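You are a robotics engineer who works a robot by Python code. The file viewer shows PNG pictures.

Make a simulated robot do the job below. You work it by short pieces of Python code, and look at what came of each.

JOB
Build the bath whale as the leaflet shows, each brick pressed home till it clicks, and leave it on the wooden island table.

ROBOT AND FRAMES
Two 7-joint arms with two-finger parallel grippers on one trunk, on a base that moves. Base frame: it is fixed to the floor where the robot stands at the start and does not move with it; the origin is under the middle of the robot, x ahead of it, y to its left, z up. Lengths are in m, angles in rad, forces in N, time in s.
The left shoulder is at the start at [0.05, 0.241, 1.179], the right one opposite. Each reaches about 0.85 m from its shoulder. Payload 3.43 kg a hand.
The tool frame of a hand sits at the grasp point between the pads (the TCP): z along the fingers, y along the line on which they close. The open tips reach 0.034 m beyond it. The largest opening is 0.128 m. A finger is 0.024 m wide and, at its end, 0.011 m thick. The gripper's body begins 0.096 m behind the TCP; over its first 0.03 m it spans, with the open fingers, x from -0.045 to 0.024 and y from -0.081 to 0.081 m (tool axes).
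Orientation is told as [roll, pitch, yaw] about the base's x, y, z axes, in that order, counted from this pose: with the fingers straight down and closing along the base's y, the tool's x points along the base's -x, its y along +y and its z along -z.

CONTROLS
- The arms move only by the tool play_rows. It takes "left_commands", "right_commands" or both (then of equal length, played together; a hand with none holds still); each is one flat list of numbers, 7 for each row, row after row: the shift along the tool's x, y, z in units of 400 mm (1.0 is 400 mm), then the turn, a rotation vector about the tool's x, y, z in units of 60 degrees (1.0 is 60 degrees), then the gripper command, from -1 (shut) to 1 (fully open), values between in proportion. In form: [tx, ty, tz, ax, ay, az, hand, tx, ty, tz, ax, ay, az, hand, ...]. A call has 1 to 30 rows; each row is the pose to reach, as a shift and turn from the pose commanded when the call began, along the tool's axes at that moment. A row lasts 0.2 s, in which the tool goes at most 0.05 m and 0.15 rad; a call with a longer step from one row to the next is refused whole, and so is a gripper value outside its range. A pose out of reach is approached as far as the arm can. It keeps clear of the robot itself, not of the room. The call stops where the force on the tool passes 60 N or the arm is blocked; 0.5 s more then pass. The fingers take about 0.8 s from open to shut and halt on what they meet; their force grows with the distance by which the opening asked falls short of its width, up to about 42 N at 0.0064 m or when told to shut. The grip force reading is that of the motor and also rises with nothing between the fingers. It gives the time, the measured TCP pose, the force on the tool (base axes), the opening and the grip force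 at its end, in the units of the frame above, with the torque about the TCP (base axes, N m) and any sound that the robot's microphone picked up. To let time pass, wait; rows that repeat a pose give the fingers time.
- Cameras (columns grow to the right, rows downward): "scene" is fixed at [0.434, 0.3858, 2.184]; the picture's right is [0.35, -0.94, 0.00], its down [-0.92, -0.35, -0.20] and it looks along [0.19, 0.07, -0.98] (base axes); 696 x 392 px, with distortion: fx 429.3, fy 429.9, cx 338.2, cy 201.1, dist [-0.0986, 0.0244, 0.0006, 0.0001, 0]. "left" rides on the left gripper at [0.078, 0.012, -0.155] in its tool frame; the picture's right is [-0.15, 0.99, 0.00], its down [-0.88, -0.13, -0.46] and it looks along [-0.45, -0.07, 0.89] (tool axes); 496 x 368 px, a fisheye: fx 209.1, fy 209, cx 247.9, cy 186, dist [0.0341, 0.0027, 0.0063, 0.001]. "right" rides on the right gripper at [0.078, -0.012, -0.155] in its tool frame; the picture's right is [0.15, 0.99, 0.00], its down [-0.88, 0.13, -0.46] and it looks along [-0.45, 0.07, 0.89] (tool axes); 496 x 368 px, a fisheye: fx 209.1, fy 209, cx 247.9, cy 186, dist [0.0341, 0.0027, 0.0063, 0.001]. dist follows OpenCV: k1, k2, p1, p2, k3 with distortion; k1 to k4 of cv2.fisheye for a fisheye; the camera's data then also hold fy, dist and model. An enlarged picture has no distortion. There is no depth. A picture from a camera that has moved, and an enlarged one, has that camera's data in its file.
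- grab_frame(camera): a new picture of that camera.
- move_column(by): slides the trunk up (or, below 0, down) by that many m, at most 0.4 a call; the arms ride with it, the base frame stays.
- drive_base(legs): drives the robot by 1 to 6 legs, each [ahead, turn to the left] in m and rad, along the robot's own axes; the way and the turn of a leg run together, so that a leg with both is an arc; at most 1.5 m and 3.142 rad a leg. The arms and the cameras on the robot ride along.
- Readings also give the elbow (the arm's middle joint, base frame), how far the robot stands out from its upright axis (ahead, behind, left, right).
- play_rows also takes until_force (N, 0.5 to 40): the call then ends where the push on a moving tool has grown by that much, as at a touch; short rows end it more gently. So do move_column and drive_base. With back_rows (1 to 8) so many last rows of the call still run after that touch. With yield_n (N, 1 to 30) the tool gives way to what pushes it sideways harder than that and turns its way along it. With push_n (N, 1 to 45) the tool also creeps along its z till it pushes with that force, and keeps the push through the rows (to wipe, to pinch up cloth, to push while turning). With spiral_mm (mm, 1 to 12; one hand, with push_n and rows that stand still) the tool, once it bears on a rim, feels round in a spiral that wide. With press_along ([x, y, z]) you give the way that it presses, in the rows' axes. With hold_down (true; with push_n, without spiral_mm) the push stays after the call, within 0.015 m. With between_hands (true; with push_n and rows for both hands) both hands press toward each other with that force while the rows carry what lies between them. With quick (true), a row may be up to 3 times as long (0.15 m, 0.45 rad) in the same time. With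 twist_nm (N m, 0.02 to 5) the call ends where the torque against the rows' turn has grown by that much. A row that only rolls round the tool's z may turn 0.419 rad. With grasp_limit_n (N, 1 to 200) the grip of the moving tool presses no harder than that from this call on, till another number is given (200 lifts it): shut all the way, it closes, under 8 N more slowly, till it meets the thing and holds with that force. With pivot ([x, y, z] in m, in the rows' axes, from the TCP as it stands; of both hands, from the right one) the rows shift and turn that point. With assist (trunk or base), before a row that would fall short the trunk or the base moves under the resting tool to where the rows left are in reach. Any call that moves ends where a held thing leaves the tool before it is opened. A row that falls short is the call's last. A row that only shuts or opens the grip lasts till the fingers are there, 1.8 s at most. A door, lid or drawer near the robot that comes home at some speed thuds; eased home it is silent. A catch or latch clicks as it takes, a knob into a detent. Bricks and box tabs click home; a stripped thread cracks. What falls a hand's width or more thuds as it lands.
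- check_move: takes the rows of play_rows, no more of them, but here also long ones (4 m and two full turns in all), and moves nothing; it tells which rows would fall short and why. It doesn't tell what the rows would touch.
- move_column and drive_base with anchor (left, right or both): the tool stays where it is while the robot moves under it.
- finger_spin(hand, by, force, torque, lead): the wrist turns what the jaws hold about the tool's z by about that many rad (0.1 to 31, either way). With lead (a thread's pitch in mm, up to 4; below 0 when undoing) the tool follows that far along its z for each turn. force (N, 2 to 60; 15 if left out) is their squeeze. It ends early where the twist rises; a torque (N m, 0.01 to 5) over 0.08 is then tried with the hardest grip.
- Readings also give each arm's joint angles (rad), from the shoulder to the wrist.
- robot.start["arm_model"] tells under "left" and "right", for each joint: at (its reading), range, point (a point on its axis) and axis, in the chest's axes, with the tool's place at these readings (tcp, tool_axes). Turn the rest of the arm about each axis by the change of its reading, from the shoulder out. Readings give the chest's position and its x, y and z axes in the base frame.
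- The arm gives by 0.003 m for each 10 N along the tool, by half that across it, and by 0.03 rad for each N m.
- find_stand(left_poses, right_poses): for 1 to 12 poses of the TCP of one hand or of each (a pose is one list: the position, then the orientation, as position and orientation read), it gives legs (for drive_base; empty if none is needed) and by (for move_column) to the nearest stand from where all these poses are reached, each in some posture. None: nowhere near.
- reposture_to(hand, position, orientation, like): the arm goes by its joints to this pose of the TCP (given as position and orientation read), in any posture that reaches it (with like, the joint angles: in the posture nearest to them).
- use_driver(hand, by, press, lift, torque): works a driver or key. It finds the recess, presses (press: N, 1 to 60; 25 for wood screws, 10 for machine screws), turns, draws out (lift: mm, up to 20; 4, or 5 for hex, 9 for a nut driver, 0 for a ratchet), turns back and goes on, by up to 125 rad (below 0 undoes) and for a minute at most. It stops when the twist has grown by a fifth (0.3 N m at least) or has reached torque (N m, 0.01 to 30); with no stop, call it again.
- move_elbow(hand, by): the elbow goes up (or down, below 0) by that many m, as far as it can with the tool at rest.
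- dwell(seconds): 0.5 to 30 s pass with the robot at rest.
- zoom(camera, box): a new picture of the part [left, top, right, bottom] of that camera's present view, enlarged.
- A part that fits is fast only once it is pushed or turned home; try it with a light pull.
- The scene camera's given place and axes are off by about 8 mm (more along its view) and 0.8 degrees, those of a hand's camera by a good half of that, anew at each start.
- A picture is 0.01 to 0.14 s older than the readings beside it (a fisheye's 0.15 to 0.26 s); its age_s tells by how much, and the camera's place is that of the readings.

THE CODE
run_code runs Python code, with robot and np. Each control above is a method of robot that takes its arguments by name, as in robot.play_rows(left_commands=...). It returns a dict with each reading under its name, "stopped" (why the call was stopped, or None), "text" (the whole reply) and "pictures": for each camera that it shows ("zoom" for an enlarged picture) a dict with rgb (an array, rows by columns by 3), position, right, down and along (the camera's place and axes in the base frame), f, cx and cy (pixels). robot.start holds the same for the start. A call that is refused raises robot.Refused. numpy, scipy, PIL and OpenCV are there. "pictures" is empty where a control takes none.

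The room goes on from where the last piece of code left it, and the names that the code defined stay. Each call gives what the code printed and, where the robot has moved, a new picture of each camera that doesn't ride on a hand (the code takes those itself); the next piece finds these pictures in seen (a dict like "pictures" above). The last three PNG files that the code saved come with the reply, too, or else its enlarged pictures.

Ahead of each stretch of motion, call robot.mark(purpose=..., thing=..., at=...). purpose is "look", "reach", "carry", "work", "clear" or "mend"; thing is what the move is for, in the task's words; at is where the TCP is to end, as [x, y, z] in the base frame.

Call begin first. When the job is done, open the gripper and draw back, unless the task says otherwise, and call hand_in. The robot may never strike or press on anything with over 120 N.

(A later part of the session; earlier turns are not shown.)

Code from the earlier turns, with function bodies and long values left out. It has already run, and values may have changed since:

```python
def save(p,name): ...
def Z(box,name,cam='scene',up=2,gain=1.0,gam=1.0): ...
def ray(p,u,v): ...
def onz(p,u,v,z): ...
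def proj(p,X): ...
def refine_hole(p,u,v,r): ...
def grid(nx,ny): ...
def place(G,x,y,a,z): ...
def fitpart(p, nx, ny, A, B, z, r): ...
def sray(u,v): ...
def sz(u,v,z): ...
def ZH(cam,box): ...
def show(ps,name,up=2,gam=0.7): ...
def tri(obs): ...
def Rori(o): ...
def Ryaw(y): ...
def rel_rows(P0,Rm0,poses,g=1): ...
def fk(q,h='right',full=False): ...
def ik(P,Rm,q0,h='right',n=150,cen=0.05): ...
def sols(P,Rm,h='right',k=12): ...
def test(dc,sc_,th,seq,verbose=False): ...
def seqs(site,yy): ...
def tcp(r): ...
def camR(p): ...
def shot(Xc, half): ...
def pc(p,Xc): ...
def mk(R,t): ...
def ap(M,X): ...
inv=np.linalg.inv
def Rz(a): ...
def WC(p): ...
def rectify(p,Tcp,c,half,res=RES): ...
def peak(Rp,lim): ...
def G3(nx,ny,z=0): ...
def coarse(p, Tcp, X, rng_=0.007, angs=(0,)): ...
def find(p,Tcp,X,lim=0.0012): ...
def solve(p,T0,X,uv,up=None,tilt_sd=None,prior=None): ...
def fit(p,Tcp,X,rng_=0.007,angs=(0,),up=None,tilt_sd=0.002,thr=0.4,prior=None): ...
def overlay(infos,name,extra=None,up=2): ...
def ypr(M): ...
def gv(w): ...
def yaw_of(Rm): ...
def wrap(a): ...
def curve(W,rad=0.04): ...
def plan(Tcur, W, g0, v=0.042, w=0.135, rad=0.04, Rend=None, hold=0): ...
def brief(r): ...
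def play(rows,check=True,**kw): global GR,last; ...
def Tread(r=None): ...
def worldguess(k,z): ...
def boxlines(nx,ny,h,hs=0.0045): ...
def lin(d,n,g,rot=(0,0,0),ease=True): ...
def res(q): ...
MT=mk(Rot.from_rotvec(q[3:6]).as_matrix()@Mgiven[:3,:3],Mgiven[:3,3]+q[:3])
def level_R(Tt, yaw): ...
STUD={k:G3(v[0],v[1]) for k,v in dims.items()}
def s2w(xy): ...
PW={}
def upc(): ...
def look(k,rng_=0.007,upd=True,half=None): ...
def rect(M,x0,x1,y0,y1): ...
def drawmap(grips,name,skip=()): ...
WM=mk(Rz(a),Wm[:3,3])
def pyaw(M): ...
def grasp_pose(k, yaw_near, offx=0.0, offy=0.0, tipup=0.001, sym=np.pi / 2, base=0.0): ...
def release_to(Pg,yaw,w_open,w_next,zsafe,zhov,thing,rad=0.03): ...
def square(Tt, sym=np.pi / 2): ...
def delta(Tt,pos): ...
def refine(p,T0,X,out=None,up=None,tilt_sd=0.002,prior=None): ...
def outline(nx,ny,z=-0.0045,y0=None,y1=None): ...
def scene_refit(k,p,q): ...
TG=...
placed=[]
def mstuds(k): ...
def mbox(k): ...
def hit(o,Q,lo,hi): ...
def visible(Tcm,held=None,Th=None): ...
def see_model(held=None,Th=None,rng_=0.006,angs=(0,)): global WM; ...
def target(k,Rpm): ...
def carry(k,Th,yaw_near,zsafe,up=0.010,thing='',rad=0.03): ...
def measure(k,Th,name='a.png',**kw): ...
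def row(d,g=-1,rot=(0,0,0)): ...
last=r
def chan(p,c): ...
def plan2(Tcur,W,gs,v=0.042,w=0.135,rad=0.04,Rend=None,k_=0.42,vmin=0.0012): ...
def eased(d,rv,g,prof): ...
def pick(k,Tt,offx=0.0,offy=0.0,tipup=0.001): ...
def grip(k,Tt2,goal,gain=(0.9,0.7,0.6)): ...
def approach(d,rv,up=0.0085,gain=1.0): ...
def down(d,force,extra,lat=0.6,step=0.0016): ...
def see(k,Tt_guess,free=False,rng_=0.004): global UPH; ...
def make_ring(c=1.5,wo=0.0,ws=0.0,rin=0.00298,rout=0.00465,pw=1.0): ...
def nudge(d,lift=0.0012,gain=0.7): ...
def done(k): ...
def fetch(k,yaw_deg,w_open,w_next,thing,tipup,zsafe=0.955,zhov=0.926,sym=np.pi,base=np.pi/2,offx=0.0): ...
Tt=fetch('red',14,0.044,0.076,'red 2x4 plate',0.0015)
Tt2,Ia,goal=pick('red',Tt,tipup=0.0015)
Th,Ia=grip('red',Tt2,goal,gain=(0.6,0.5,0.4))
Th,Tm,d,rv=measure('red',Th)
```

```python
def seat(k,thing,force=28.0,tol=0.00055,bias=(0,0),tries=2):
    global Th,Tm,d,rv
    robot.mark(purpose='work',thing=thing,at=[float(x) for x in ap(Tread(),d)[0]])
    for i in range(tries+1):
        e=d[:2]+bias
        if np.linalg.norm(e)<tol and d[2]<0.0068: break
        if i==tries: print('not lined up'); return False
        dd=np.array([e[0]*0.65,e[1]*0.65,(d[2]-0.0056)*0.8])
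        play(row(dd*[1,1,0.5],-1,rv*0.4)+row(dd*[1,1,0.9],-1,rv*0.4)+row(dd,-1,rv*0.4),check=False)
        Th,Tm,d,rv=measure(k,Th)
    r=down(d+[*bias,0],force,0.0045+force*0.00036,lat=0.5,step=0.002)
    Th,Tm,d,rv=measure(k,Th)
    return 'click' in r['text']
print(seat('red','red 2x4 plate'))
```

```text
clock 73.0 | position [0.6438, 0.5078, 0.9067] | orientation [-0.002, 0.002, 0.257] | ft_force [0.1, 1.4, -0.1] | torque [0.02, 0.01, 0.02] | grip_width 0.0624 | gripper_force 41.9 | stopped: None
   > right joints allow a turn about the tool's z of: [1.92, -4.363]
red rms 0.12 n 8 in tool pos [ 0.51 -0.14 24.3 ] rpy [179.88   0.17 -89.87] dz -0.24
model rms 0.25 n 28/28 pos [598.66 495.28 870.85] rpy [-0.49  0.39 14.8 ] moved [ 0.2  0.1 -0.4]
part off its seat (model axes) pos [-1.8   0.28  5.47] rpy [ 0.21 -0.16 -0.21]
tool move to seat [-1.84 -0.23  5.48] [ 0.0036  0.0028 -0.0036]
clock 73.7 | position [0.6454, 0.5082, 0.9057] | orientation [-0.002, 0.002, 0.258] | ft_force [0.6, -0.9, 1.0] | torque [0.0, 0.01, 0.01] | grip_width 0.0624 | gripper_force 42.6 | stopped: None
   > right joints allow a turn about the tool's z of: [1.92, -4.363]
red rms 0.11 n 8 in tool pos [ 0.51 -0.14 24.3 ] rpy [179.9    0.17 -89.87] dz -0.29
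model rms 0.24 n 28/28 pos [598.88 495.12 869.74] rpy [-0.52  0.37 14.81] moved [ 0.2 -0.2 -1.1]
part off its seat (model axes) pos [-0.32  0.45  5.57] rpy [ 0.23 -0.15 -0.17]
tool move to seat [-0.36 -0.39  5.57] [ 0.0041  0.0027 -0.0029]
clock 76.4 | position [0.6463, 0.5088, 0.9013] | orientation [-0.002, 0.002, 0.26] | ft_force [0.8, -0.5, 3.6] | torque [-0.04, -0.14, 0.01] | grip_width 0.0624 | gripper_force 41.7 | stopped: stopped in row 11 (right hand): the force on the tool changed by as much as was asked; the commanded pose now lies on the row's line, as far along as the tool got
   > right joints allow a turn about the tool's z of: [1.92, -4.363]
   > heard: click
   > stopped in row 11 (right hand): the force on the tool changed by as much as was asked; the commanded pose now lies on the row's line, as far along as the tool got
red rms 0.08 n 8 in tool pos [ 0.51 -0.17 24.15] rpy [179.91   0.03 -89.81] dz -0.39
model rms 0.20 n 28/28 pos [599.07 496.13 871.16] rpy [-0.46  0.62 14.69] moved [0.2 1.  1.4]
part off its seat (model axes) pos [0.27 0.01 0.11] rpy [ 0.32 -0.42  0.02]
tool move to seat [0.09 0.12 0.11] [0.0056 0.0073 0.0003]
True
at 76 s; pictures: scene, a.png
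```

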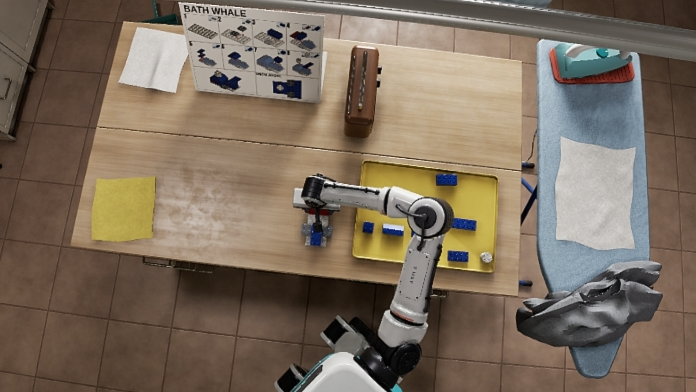

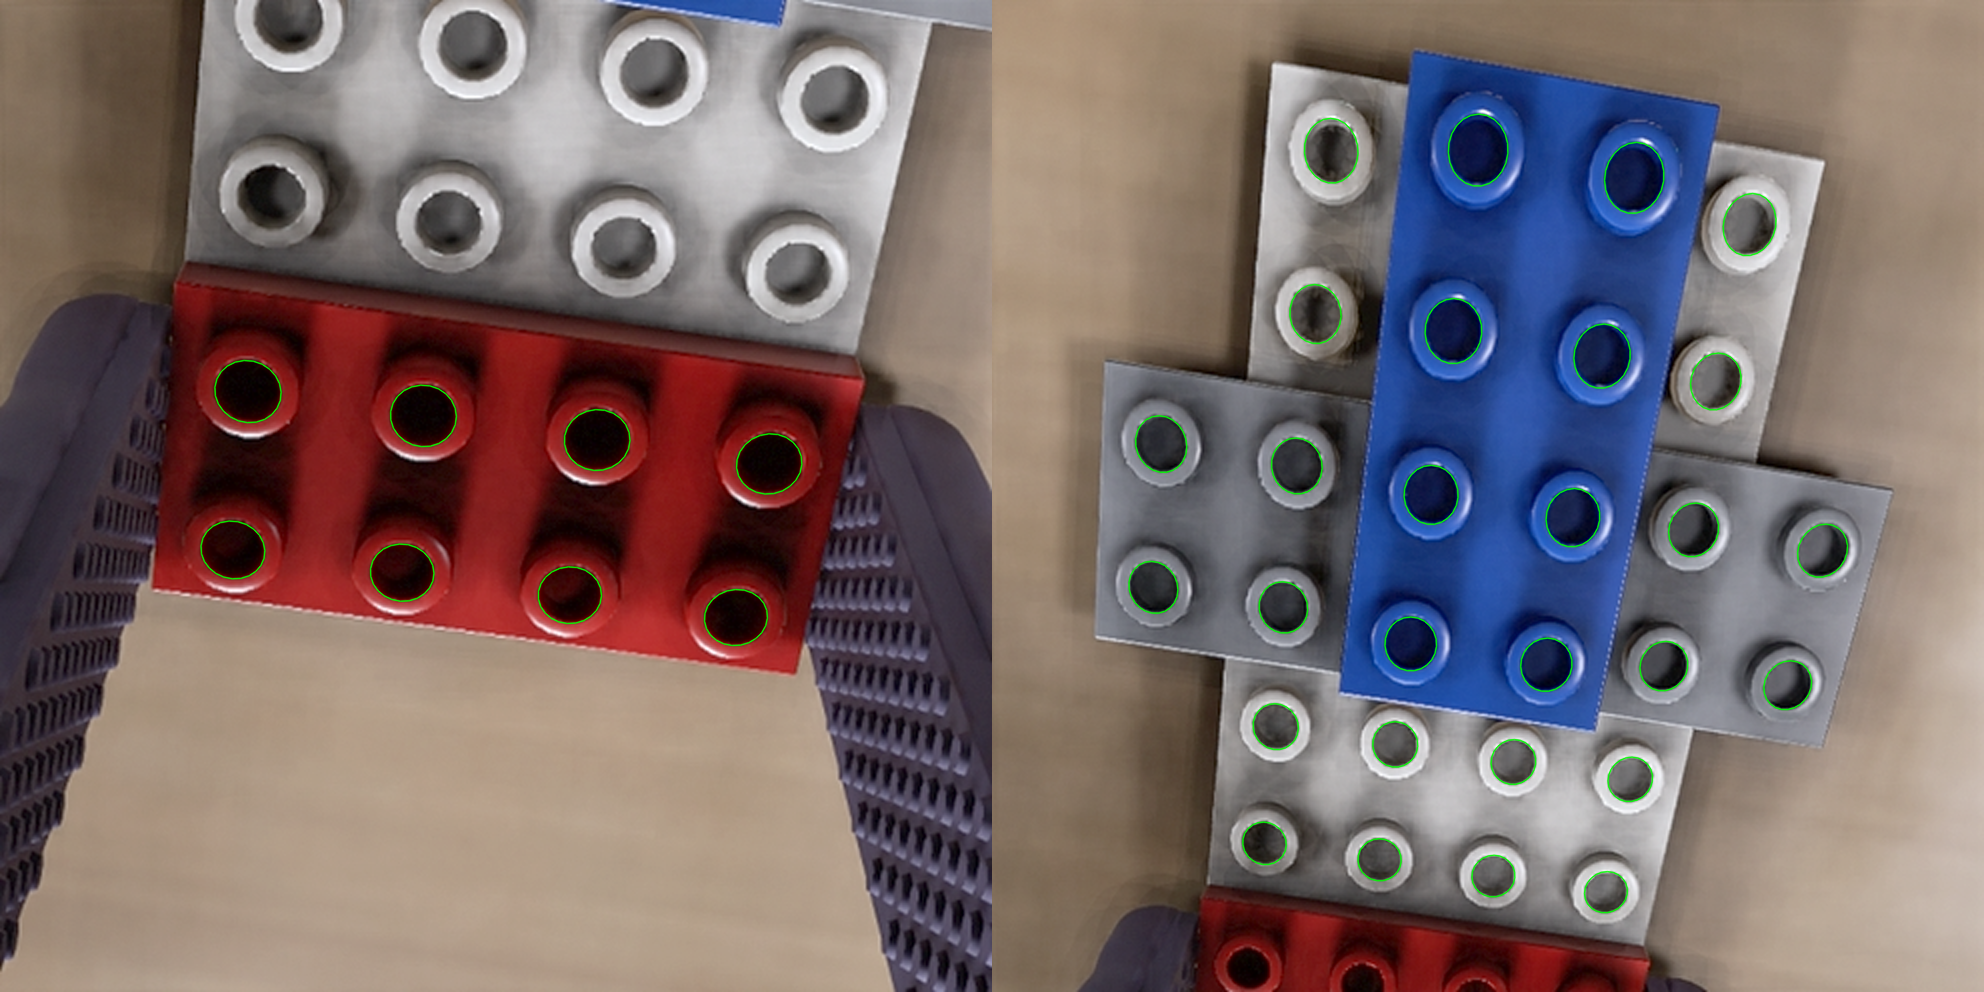

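```python
done('red')
Tt=fetch('brickB',20,0.078,0.078,'blue 2x4 brick (step 4)',0.008,zsafe=0.96,zhov=0.932)
Tt2,Ia,goal=pick('brickB',Tt,tipup=0.008)
overlay([Ia],'a.png')
```

```text
[0.8721 0.1634 0.9066] 19.635597854702873
18 rows
clock 80.6 | position [0.8723, 0.1644, 0.9321] | orientation [-0.003, 0.002, 0.343] | ft_force [-0.3, 0.0, -0.8] | torque [0.02, 0.02, -0.03] | grip_width 0.0775 | gripper_force 0.1 | stopped: None
   > right joints allow a turn about the tool's z of: [2.967, -3.142]
[-0.689, 1.211, 1.1, 1.241, 1.175, -1.826, 0.147] [0.6047, 0.0392, 1.103]
brickB rms 0.07 n 8 world pos [871.71 165.27 888.12] rpy [  0.02  -0.01 -70.97] moved [-0.4  1.8 -0.2]
brickB rms 0.09 n 8 in tool pos [ 0.17  1.13 44.  ] rpy [-179.87   -0.16  -89.37] dz -0.19
move [ 0.2  1.1 25.4] [-0.0028 -0.0023  0.011 ]
clock 82.0 | position [0.8735, 0.163, 0.906] | orientation [-0.003, 0.005, 0.333] | ft_force [-0.6, 0.3, -0.3] | torque [0.0, 0.01, 0.0] | grip_width 0.0775 | gripper_force 0.2 | stopped: None
   > right joints allow a turn about the tool's z of: [2.967, -3.142]
brickB rms 0.05 n 8 in tool pos [-0.49  0.2  19.03] rpy [-179.71   -0.16  -89.88] dz -0.01
at 82 s; pictures: scene, b.png, a.png
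```

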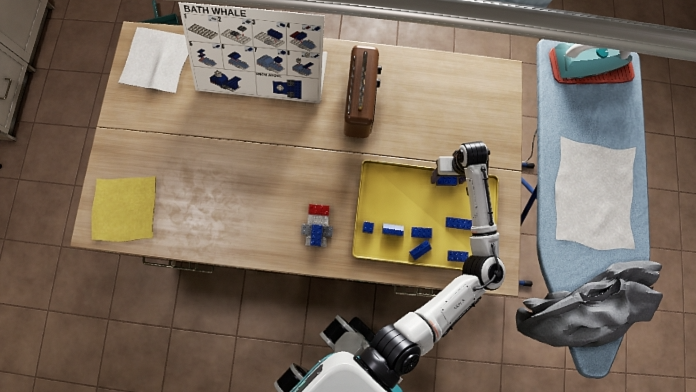

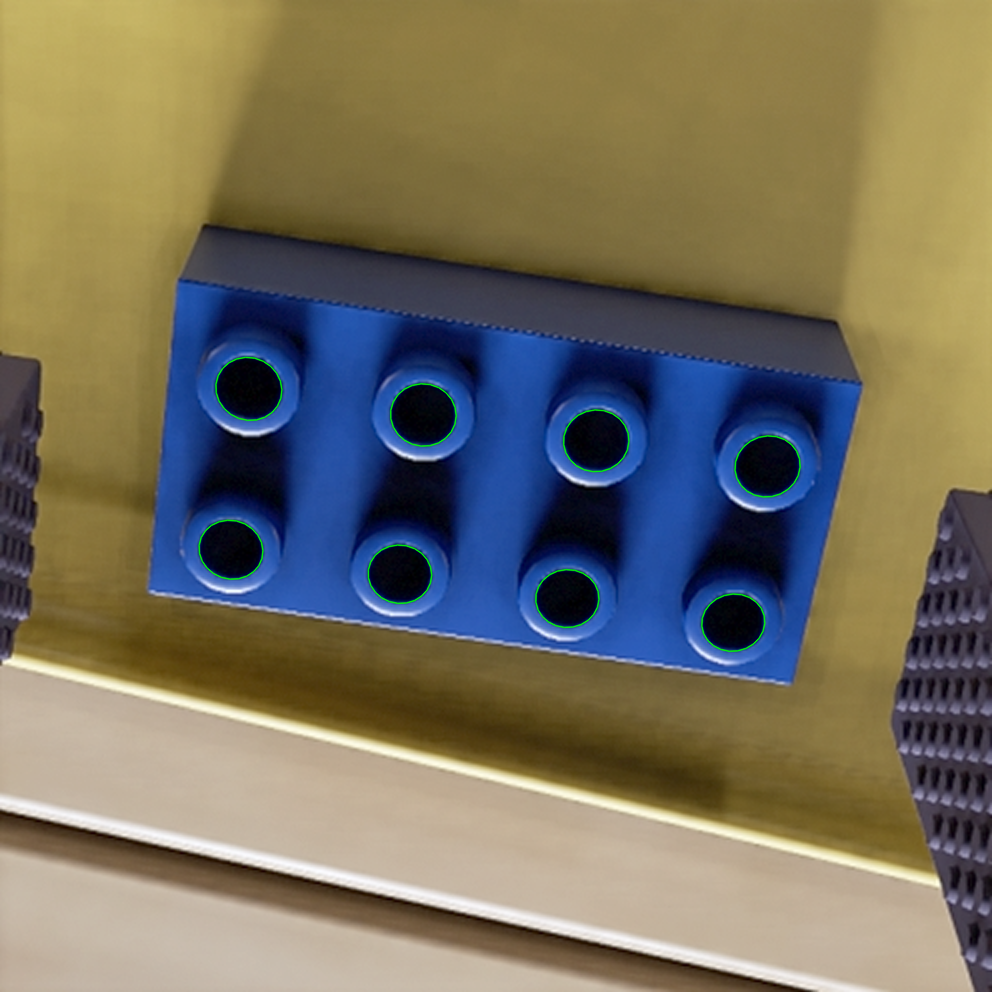

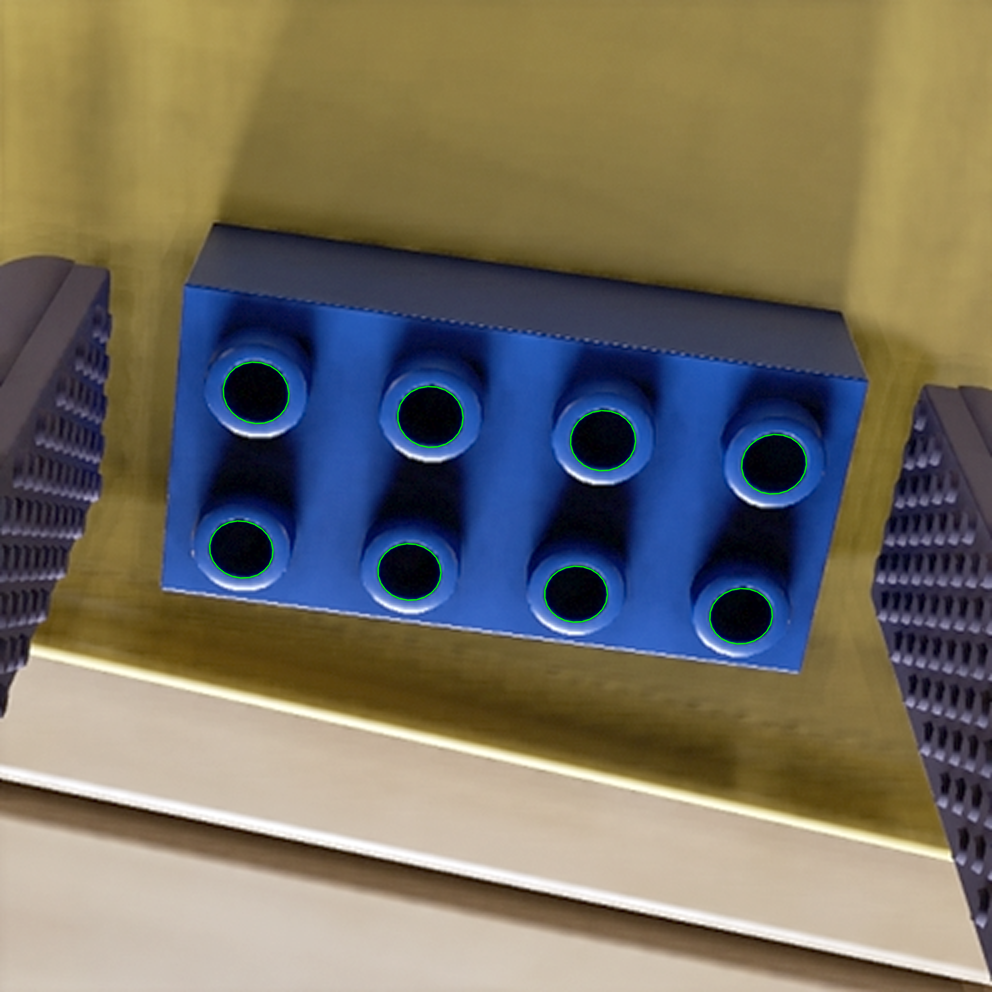

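```python
def shut(k,Tt2):
    play(row([0,0,0],-1)*2,check=False); g_=Tt2.copy(); g_[1,3]=0; return see(k,g_,free=True)
def carry(k,Th,yaw_near,zsafe,up=0.010,thing='',rad=0.03,bias=(0,0)):
    Rp=WM[:3,:3].T@Ryaw(yaw_near)@Th[:3,:3]; Tt_=WM@mk(np.eye(3),[*bias,0])@target(k,Rp)@inv(Th)
    Tc=Tread(); P=Tc[:3,3]; y0=yaw_of(Tc[:3,:3]); y1=y0+wrap(yaw_of(Tt_[:3,:3])-y0); Q=Tt_[:3,3]
    robot.mark(purpose='carry',thing=thing,at=[float(x) for x in Q])
    rows=plan2(Tc,[[P[0],P[1],zsafe,y0],[Q[0],Q[1],zsafe,y1],[Q[0],Q[1],Q[2]+up,y1]],[-1]*3,rad=rad,Rend=Tt_[:3,:3])
    print(len(rows)//7,'rows',np.degrees([y0,y1])); return play(rows)
Th,Ia=shut('brickB',Tt2)
assert abs(last['right_grip_width']-0.0627)<0.002
r=carry('brickB',Th,np.radians(15),0.968,up=0.027,thing='blue 2x4 brick (step 4)',bias=(0.001,0.001))
Th,Tm,d,rv=measure('brickB',Th)
```

```text
clock 83.3 | position [0.8735, 0.163, 0.9061] | orientation [-0.003, 0.005, 0.333] | ft_force [0.0, 0.8, -1.1] | torque [-0.01, 0.01, -0.03] | grip_width 0.0622 | gripper_force 42.2 | stopped: None
   > right joints allow a turn about the tool's z of: [2.967, -3.142]
brickB rms 0.06 n 8 in tool pos [ 0.18 -0.16 18.04] rpy [-179.62   -0.09  -89.8 ] dz 0.10
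18 rows [19.0795 14.8851]
clock 87.0 | position [0.6131, 0.5006, 0.9373] | orientation [0.001, 0.001, 0.256] | ft_force [0.4, -0.3, -0.9] | torque [-0.01, 0.01, -0.03] | grip_width 0.0622 | gripper_force 42.2 | stopped: None
   > right joints allow a turn about the tool's z of: [1.745, -4.538]
brickB rms 0.09 n 8 in tool pos [ 0.01 -0.17 18.14] rpy [-179.76   -0.13  -89.85] dz 0.12
model rms 0.31 n 20/20 pos [598.44 495.47 871.11] rpy [-0.58 -0.14 14.72] moved [-0.6 -0.7 -0.1]
part off its seat (model axes) pos [-0.44  0.6  28.82] rpy [ 0.77 -0.04 -0.2 ]
tool move to seat [-0.55 -0.67 28.81] [ 0.0135  0.0008 -0.0034]
at 87 s; pictures: scene, a.png
```

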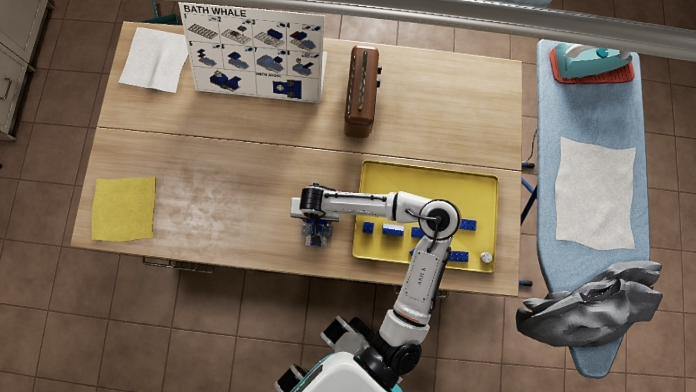

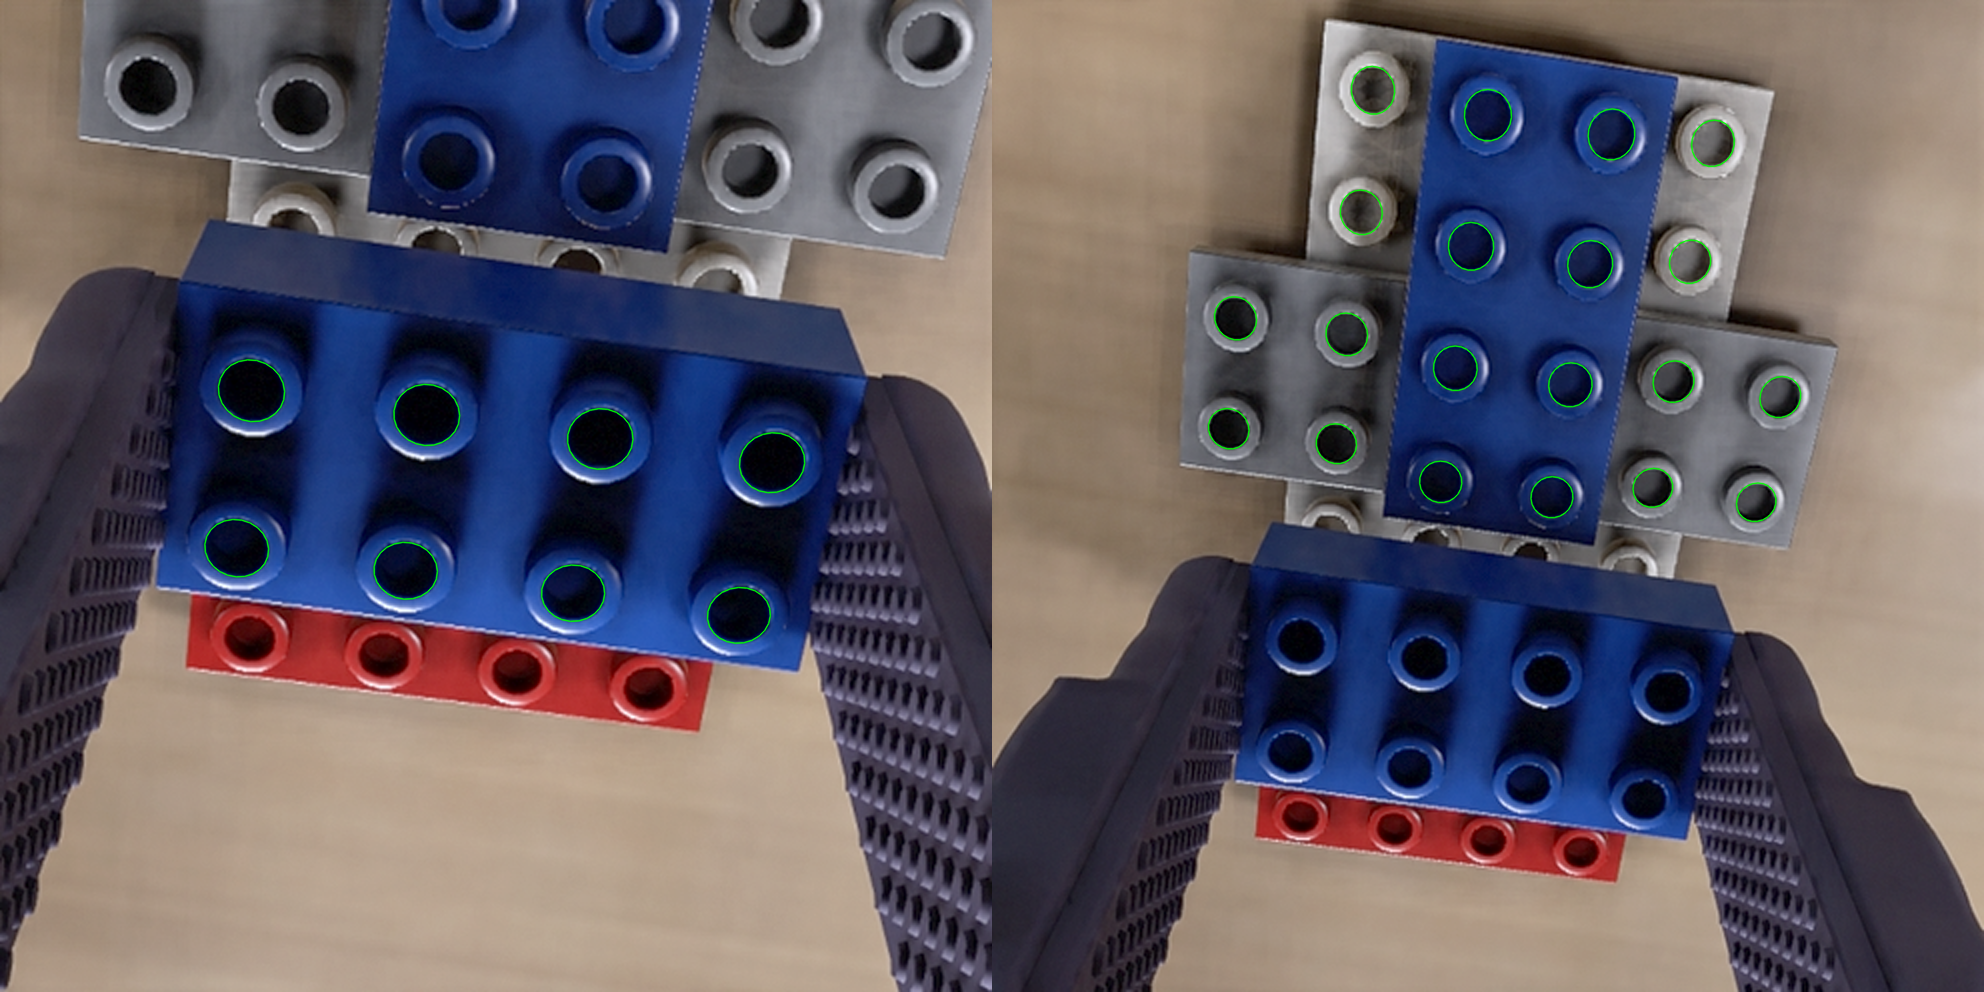

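```python
def part_offsets(I,ref=None):
    p=I['p']; X=I['X'][I['ok']]; uv=I['uv'][I['ok']]; T_=I['T']
    own=[]
    for x in X:
        own.append(next((k for k in placed if np.abs(mstuds(k)-x).sum(1).min()<1e-6),'base'))
    own=np.array(own); Ti=inv(T_); o=Ti[:3,3]
    dr=np.c_[(uv[:,0]-p['cx'])/p['f'],(uv[:,1]-p['cy'])/p['f'],np.ones(len(uv))]@Ti[:3,:3].T
    E=(o+dr*((X[:,2]-o[2])/dr[:,2])[:,None]-X)*1000
    for k in np.unique(own): print('   ',k,(own==k).sum(),E[own==k,:2].mean(0).round(2),E[own==k,:2].std(0).round(2))
Tcm=inv(MT)@Tm
X=np.vstack([visible(Tcm,'brickB',Th),mstuds('red')[4:]])
p=shot(ap(Tcm,[-0.003,0,0.01])[0],0.07)
for sd in(0.02,0.0003):
    T_,I=fit(p,Tcm,X,rng_=0,up=upc(),tilt_sd=sd); print(I['rms'],ypr(Tread()@MT@T_)); part_offsets(I)
    Pm=inv(MT@T_)@Th; print('  part',ypr(Pm))
```

```text
0.3700879743312251 pos [598.49 495.44 871.01] rpy [-0.61 -0.08 14.68]
    base 4 [-0.08  0.  ] [0.07 0.07]
    brickA 8 [-0.05  0.01] [0.06 0.04]
    grey1 4 [0.13 0.02] [0.04 0.03]
    grey2 4 [ 0.1  -0.03] [0.04 0.04]
    red 4 [-0.03 -0.02] [0.08 0.04]
  part pos [15.47  0.62 48.14] rpy [  0.1    0.8  -90.16]
0.5172890280604623 pos [598.45 495.52 871.03] rpy [-0.02 -0.   14.69]
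    base 4 [-0.06 -0.1 ] [0.07 0.05]
    brickA 8 [-0.06  0.14] [0.06 0.03]
    grey1 4 [ 0.2  -0.02] [0.06 0.01]
    grey2 4 [ 0.04 -0.11] [0.02 0.03]
    red 4 [ 0.01 -0.06] [0.03 0.04]
  part pos [15.43  1.03 48.12] rpy [  0.18   0.21 -90.17]
at 87 s; pictures: 271_zoom.png
```

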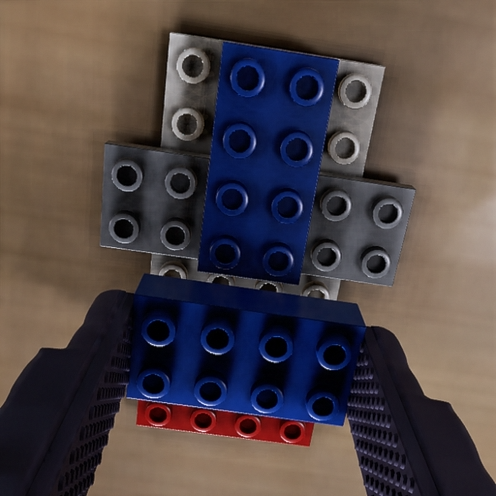

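```python
OFF={'brickA':np.array([0,.00024,0]),'grey1':np.array([.00026,.00008,0]),'grey2':np.array([.0001,0,0]),'red':np.array([.00007,.00004,0])}
BELOW={'plate1':['red'],'plate2':['plate1'],'slope1':['plate2'],'slope2':['brickB'],'b22':['brickA'],'round':['slope1','slope2'],'p26':['b22']}
def mstuds(k):
    x,y,z,nx,ny=TG[k]; o=OFF.get(k,0)
    if k=='slope1': return G3(1,4)+[.040,0,z]+o
    if k=='slope2': return G3(1,4)+[.024,0,z]+o
    return G3(nx,ny)+[x,y,z]+o
def target(k,Rpm):
    a=np.round(np.arctan2(Rpm[1,0],Rpm[0,0])/(np.pi/2))*np.pi/2
    o=np.mean([OFF.get(b,np.zeros(3)) for b in BELOW.get(k,['base'])],0)
    return mk(Rz(a),np.array(TG[k][:3])+o)
def see_model(held=None,Th=None,rng_=0.006,angs=(0,)):
    global WM
    Tcm=inv(Tread()@MT)@WM; X=visible(Tcm,held,Th); c=(X.min(0)+X.max(0))/2
    p=shot(ap(Tcm,c)[0],np.abs(X-c)[:,:2].max()+0.016)
    T_,I=fit(p,Tcm,X,rng_=rng_,angs=angs,up=upc(),tilt_sd=0.0007)
    X=visible(T_,held,Th); T_,I=fit(p,T_,X,rng_=0,up=upc(),tilt_sd=0.0007)
    W=Tread()@MT@T_; print('model rms %.2f n %d/%d'%(I['rms'],I['ok'].sum(),len(X)),ypr(W),'moved',((W-WM)[:3,3]*1000).round(1))
    if I['rms']<0.8: WM=mk(Rz(pyaw(W)),W[:3,3])
    return MT@T_,I
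def done(k):
    Pm=inv(Tm)@Th; o=Pm[:3,3]-TG[k][:3]; o[2]=0; OFF[k]=np.clip(o,-0.0008,0.0008); placed.append(k); PW.pop(k); print('offset',k,o*1000)
def lower(d,rv,up,bias=(0,0),gain=0.8,force=5.0):
    dd=np.array([d[0]*gain+bias[0],d[1]*gain+bias[1],d[2]-up]); rows=[]
    for f,l in zip([0.12,0.33,0.56,0.76,0.9,0.97,1.0],[0.7,1,1,1,1,1,1]): rows+=row([dd[0]*l,dd[1]*l,dd[2]*f],-1,rv*l*0.6)
    return play(rows,check=False,until_force=force)
Th,Tm,d,rv=measure('brickB',Th,name=None)
r=lower(d,rv,0.0095,bias=(-0.0012,0))
Th,Tm,d,rv=measure('brickB',Th)
```

```text
brickB rms 0.08 n 8 in tool pos [ 0.02 -0.17 18.13] rpy [-179.76   -0.13  -89.85] dz 0.11
model rms 0.28 n 20/20 pos [598.41 495.48 870.96] rpy [ 0.    0.02 14.73] moved [-0.   0.  -0.2]
part off its seat (model axes) pos [-0.54  1.06 29.01] rpy [ 0.18 -0.2  -0.21]
tool move to seat [-0.62 -1.03 29.01] [ 0.0032  0.0034 -0.0037]
clock 88.8 | position [0.6151, 0.5017, 0.9168] | orientation [0.001, 0.001, 0.256] | ft_force [-0.8, -0.6, -0.1] | torque [0.03, 0.0, 0.01] | grip_width 0.0622 | gripper_force 42.2 | stopped: None
   > right joints allow a turn about the tool's z of: [1.745, -4.538]
brickB rms 0.09 n 8 in tool pos [ 0.03 -0.17 18.14] rpy [-179.76   -0.15  -89.85] dz 0.07
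model rms 0.51 n 24/24 pos [598.45 495.54 870.71] rpy [ 0.01  0.04 14.73] moved [ 0.   0.1 -0.3]
part off its seat (model axes) pos [1.61 1.57 8.77] rpy [ 0.2  -0.22 -0.21]
tool move to seat [ 1.53 -1.52  8.77] [ 0.0034  0.0039 -0.0037]
at 89 s; pictures: scene, a.png
```

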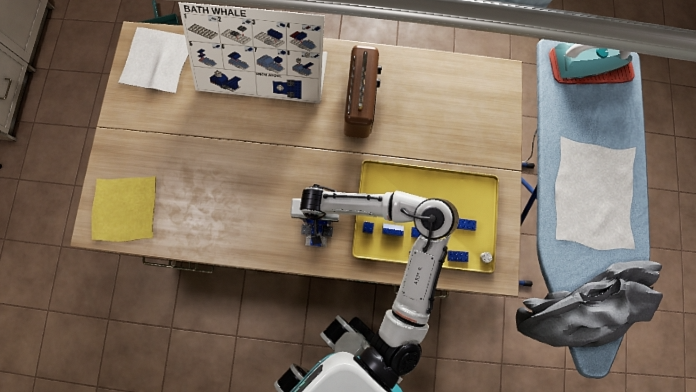

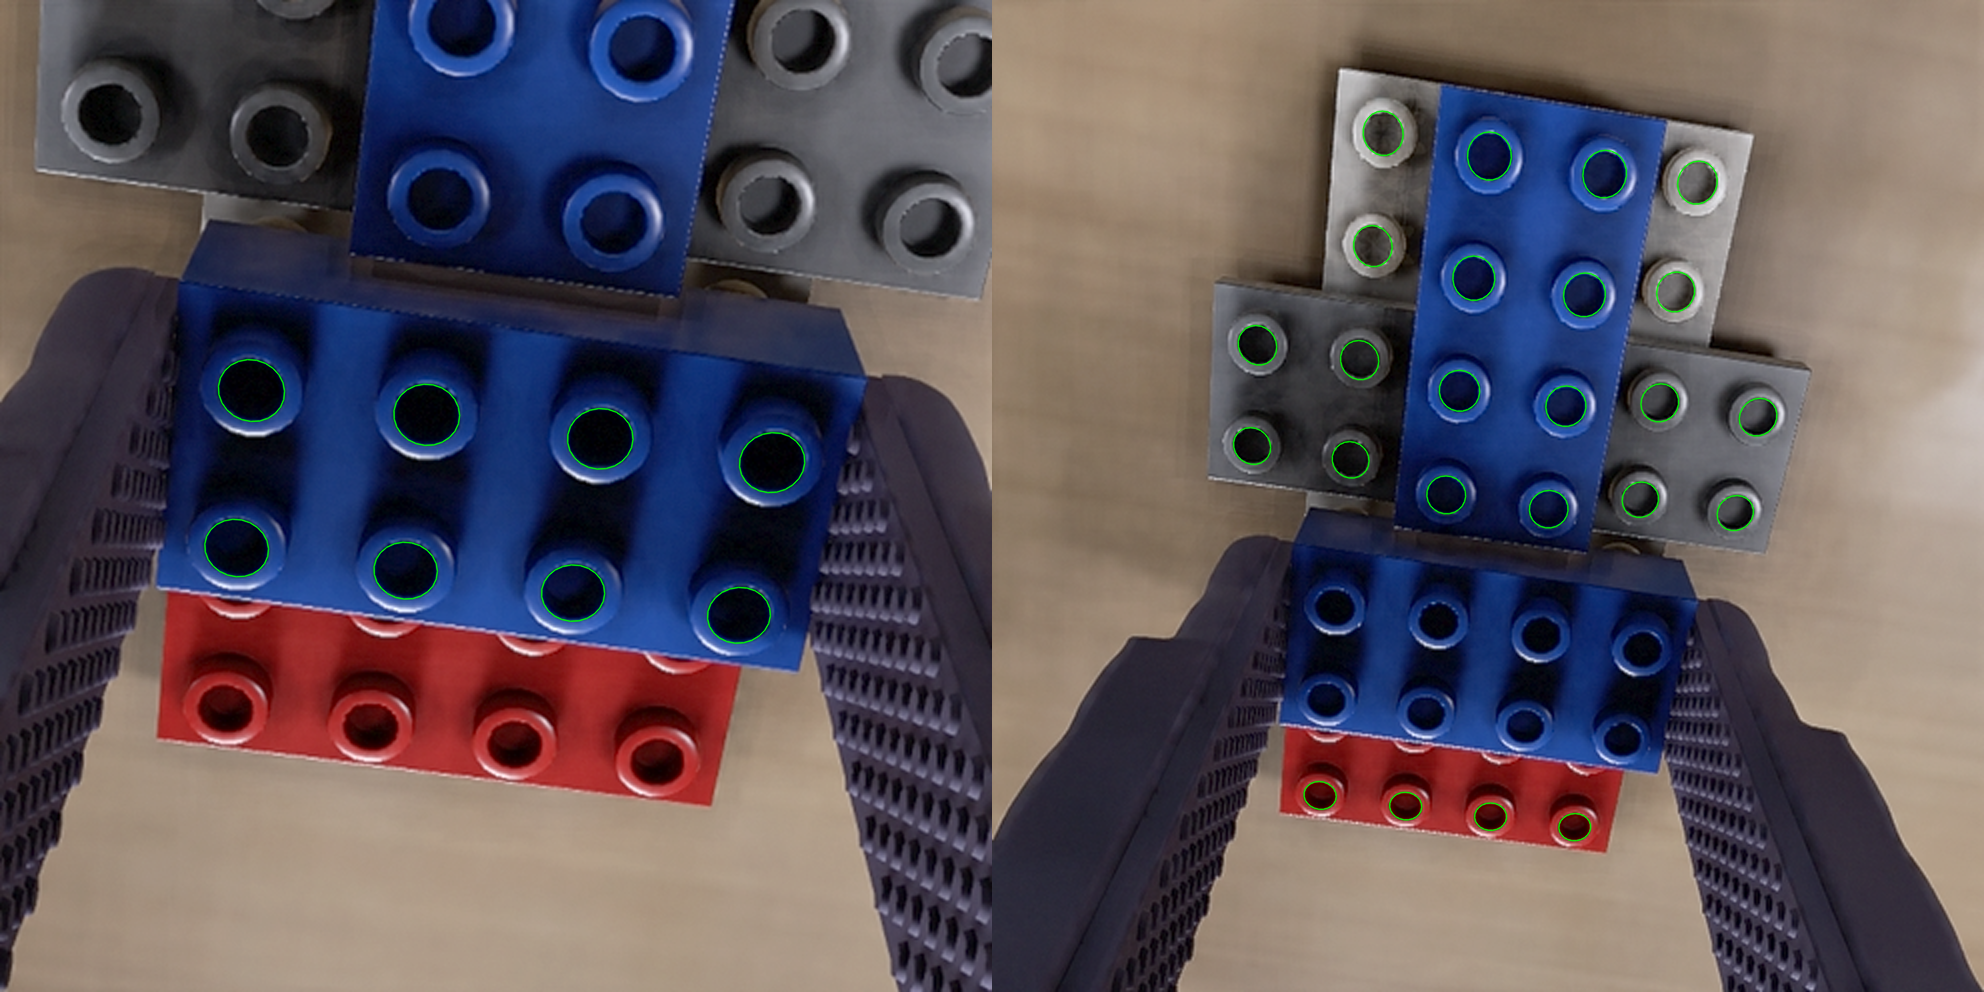

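```python
robot.mark(purpose='work',thing='blue 2x4 brick (step 4)',at=[float(x) for x in ap(Tread(),d)[0]])
def slide(d,rv,up,gain=0.75,bias=(0,0)):
    dd=np.array([d[0]*gain+bias[0],d[1]*gain+bias[1],(d[2]-up)*0.8])
    return play(row(dd*[0.8,0.8,0.3],-1,rv*0.6)+row(dd*[1,1,0.8],-1,rv*0.6)+row(dd,-1,rv*0.6),check=False)
r=slide(d,rv,0.0075,gain=0.8)
Th,Tm,d,rv=measure('brickB',Th)
```

```text
clock 89.5 | position [0.6149, 0.4994, 0.9163] | orientation [0.0, 0.01, 0.265] | ft_force [0.0, 0.1, -0.5] | torque [-0.04, 0.02, 0.0] | grip_width 0.0622 | gripper_force 41.1 | stopped: None
   > right joints allow a turn about the tool's z of: [1.745, -4.538]
brickB rms 0.07 n 8 in tool pos [ 0.05 -0.17 18.09] rpy [-179.77   -0.13  -89.84] dz 0.07
model rms 0.50 n 24/24 pos [598.92 495.25 871.69] rpy [ 0.01  0.03 14.73] moved [ 0.5 -0.3  1. ]
part off its seat (model axes) pos [ 0.27 -0.22  7.33] rpy [0.12 0.31 0.29]
tool move to seat [0.29 0.26 7.33] [ 0.002  -0.0054  0.005 ]
at 90 s; pictures: scene, a.png
```

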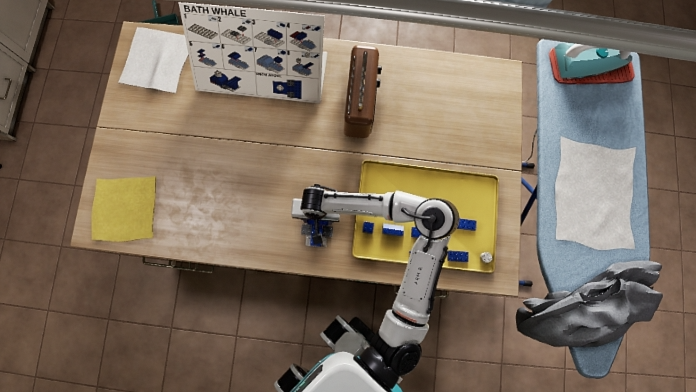

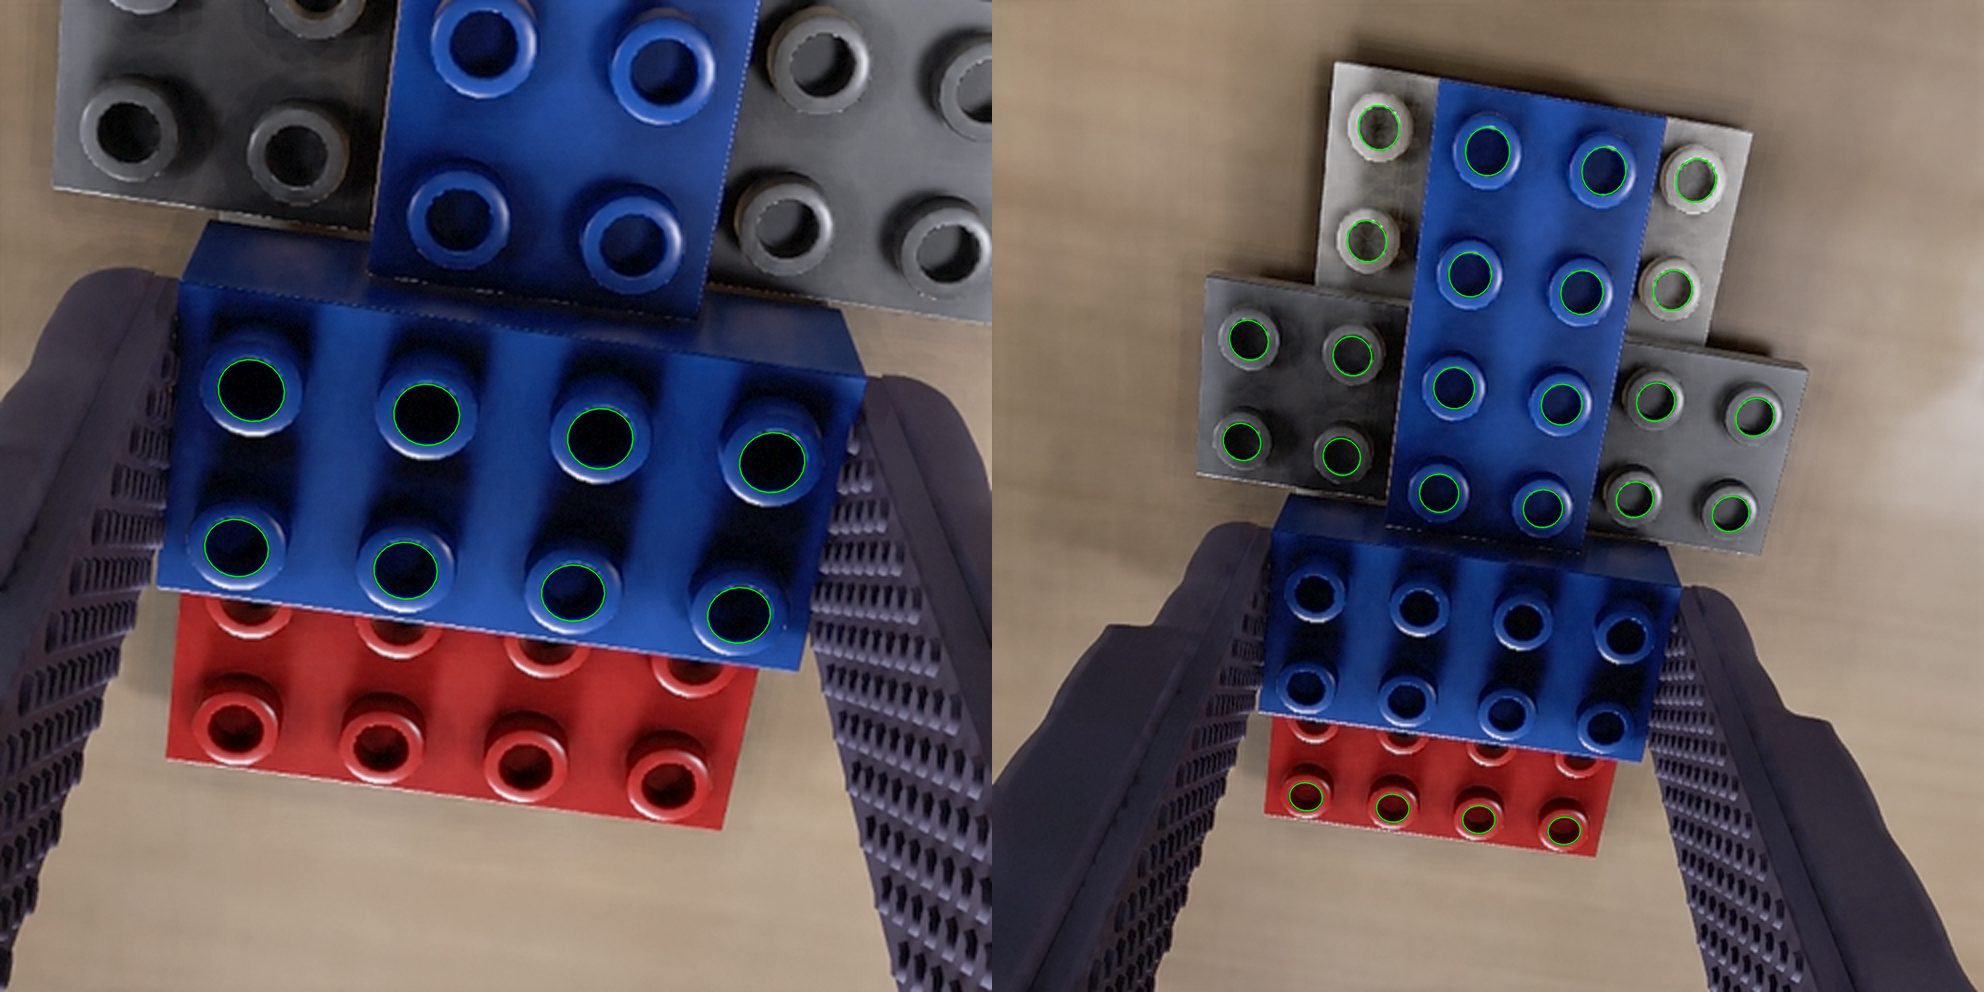

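```python
r=down(d,28.0,0.0146,lat=0.8,step=0.002)
Th,Tm,d,rv=measure('brickB',Th)
```

```text
clock 92.2 | position [0.6152, 0.5001, 0.9087] | orientation [-0.003, 0.005, 0.267] | ft_force [0.6, -0.4, 3.7] | torque [0.02, 0.04, 0.0] | grip_width 0.0622 | gripper_force 42.2 | stopped: stopped in row 11 (right hand): the force on the tool changed by as much as was asked; the commanded pose now lies on the row's line, as far along as the tool got
   > right joints allow a turn about the tool's z of: [1.745, -4.538]
   > heard: click
   > stopped in row 11 (right hand): the force on the tool changed by as much as was asked; the commanded pose now lies on the row's line, as far along as the tool got
brickB rms 0.08 n 8 in tool pos [ 0.04 -0.17 18.09] rpy [-179.78   -0.12  -89.83] dz 0.12
model rms 0.50 n 24/24 pos [599.33 495.45 871.71] rpy [ 0.01  0.14 15.12] moved [0.4 0.2 0. ]
part off its seat (model axes) pos [ 0.35  0.13 -0.26] rpy [-0.07 -0.07 -0.  ]
tool move to seat [ 0.33 -0.15 -0.26] [-0.0012  0.0011 -0.    ]
at 92 s; pictures: scene, a.png
```

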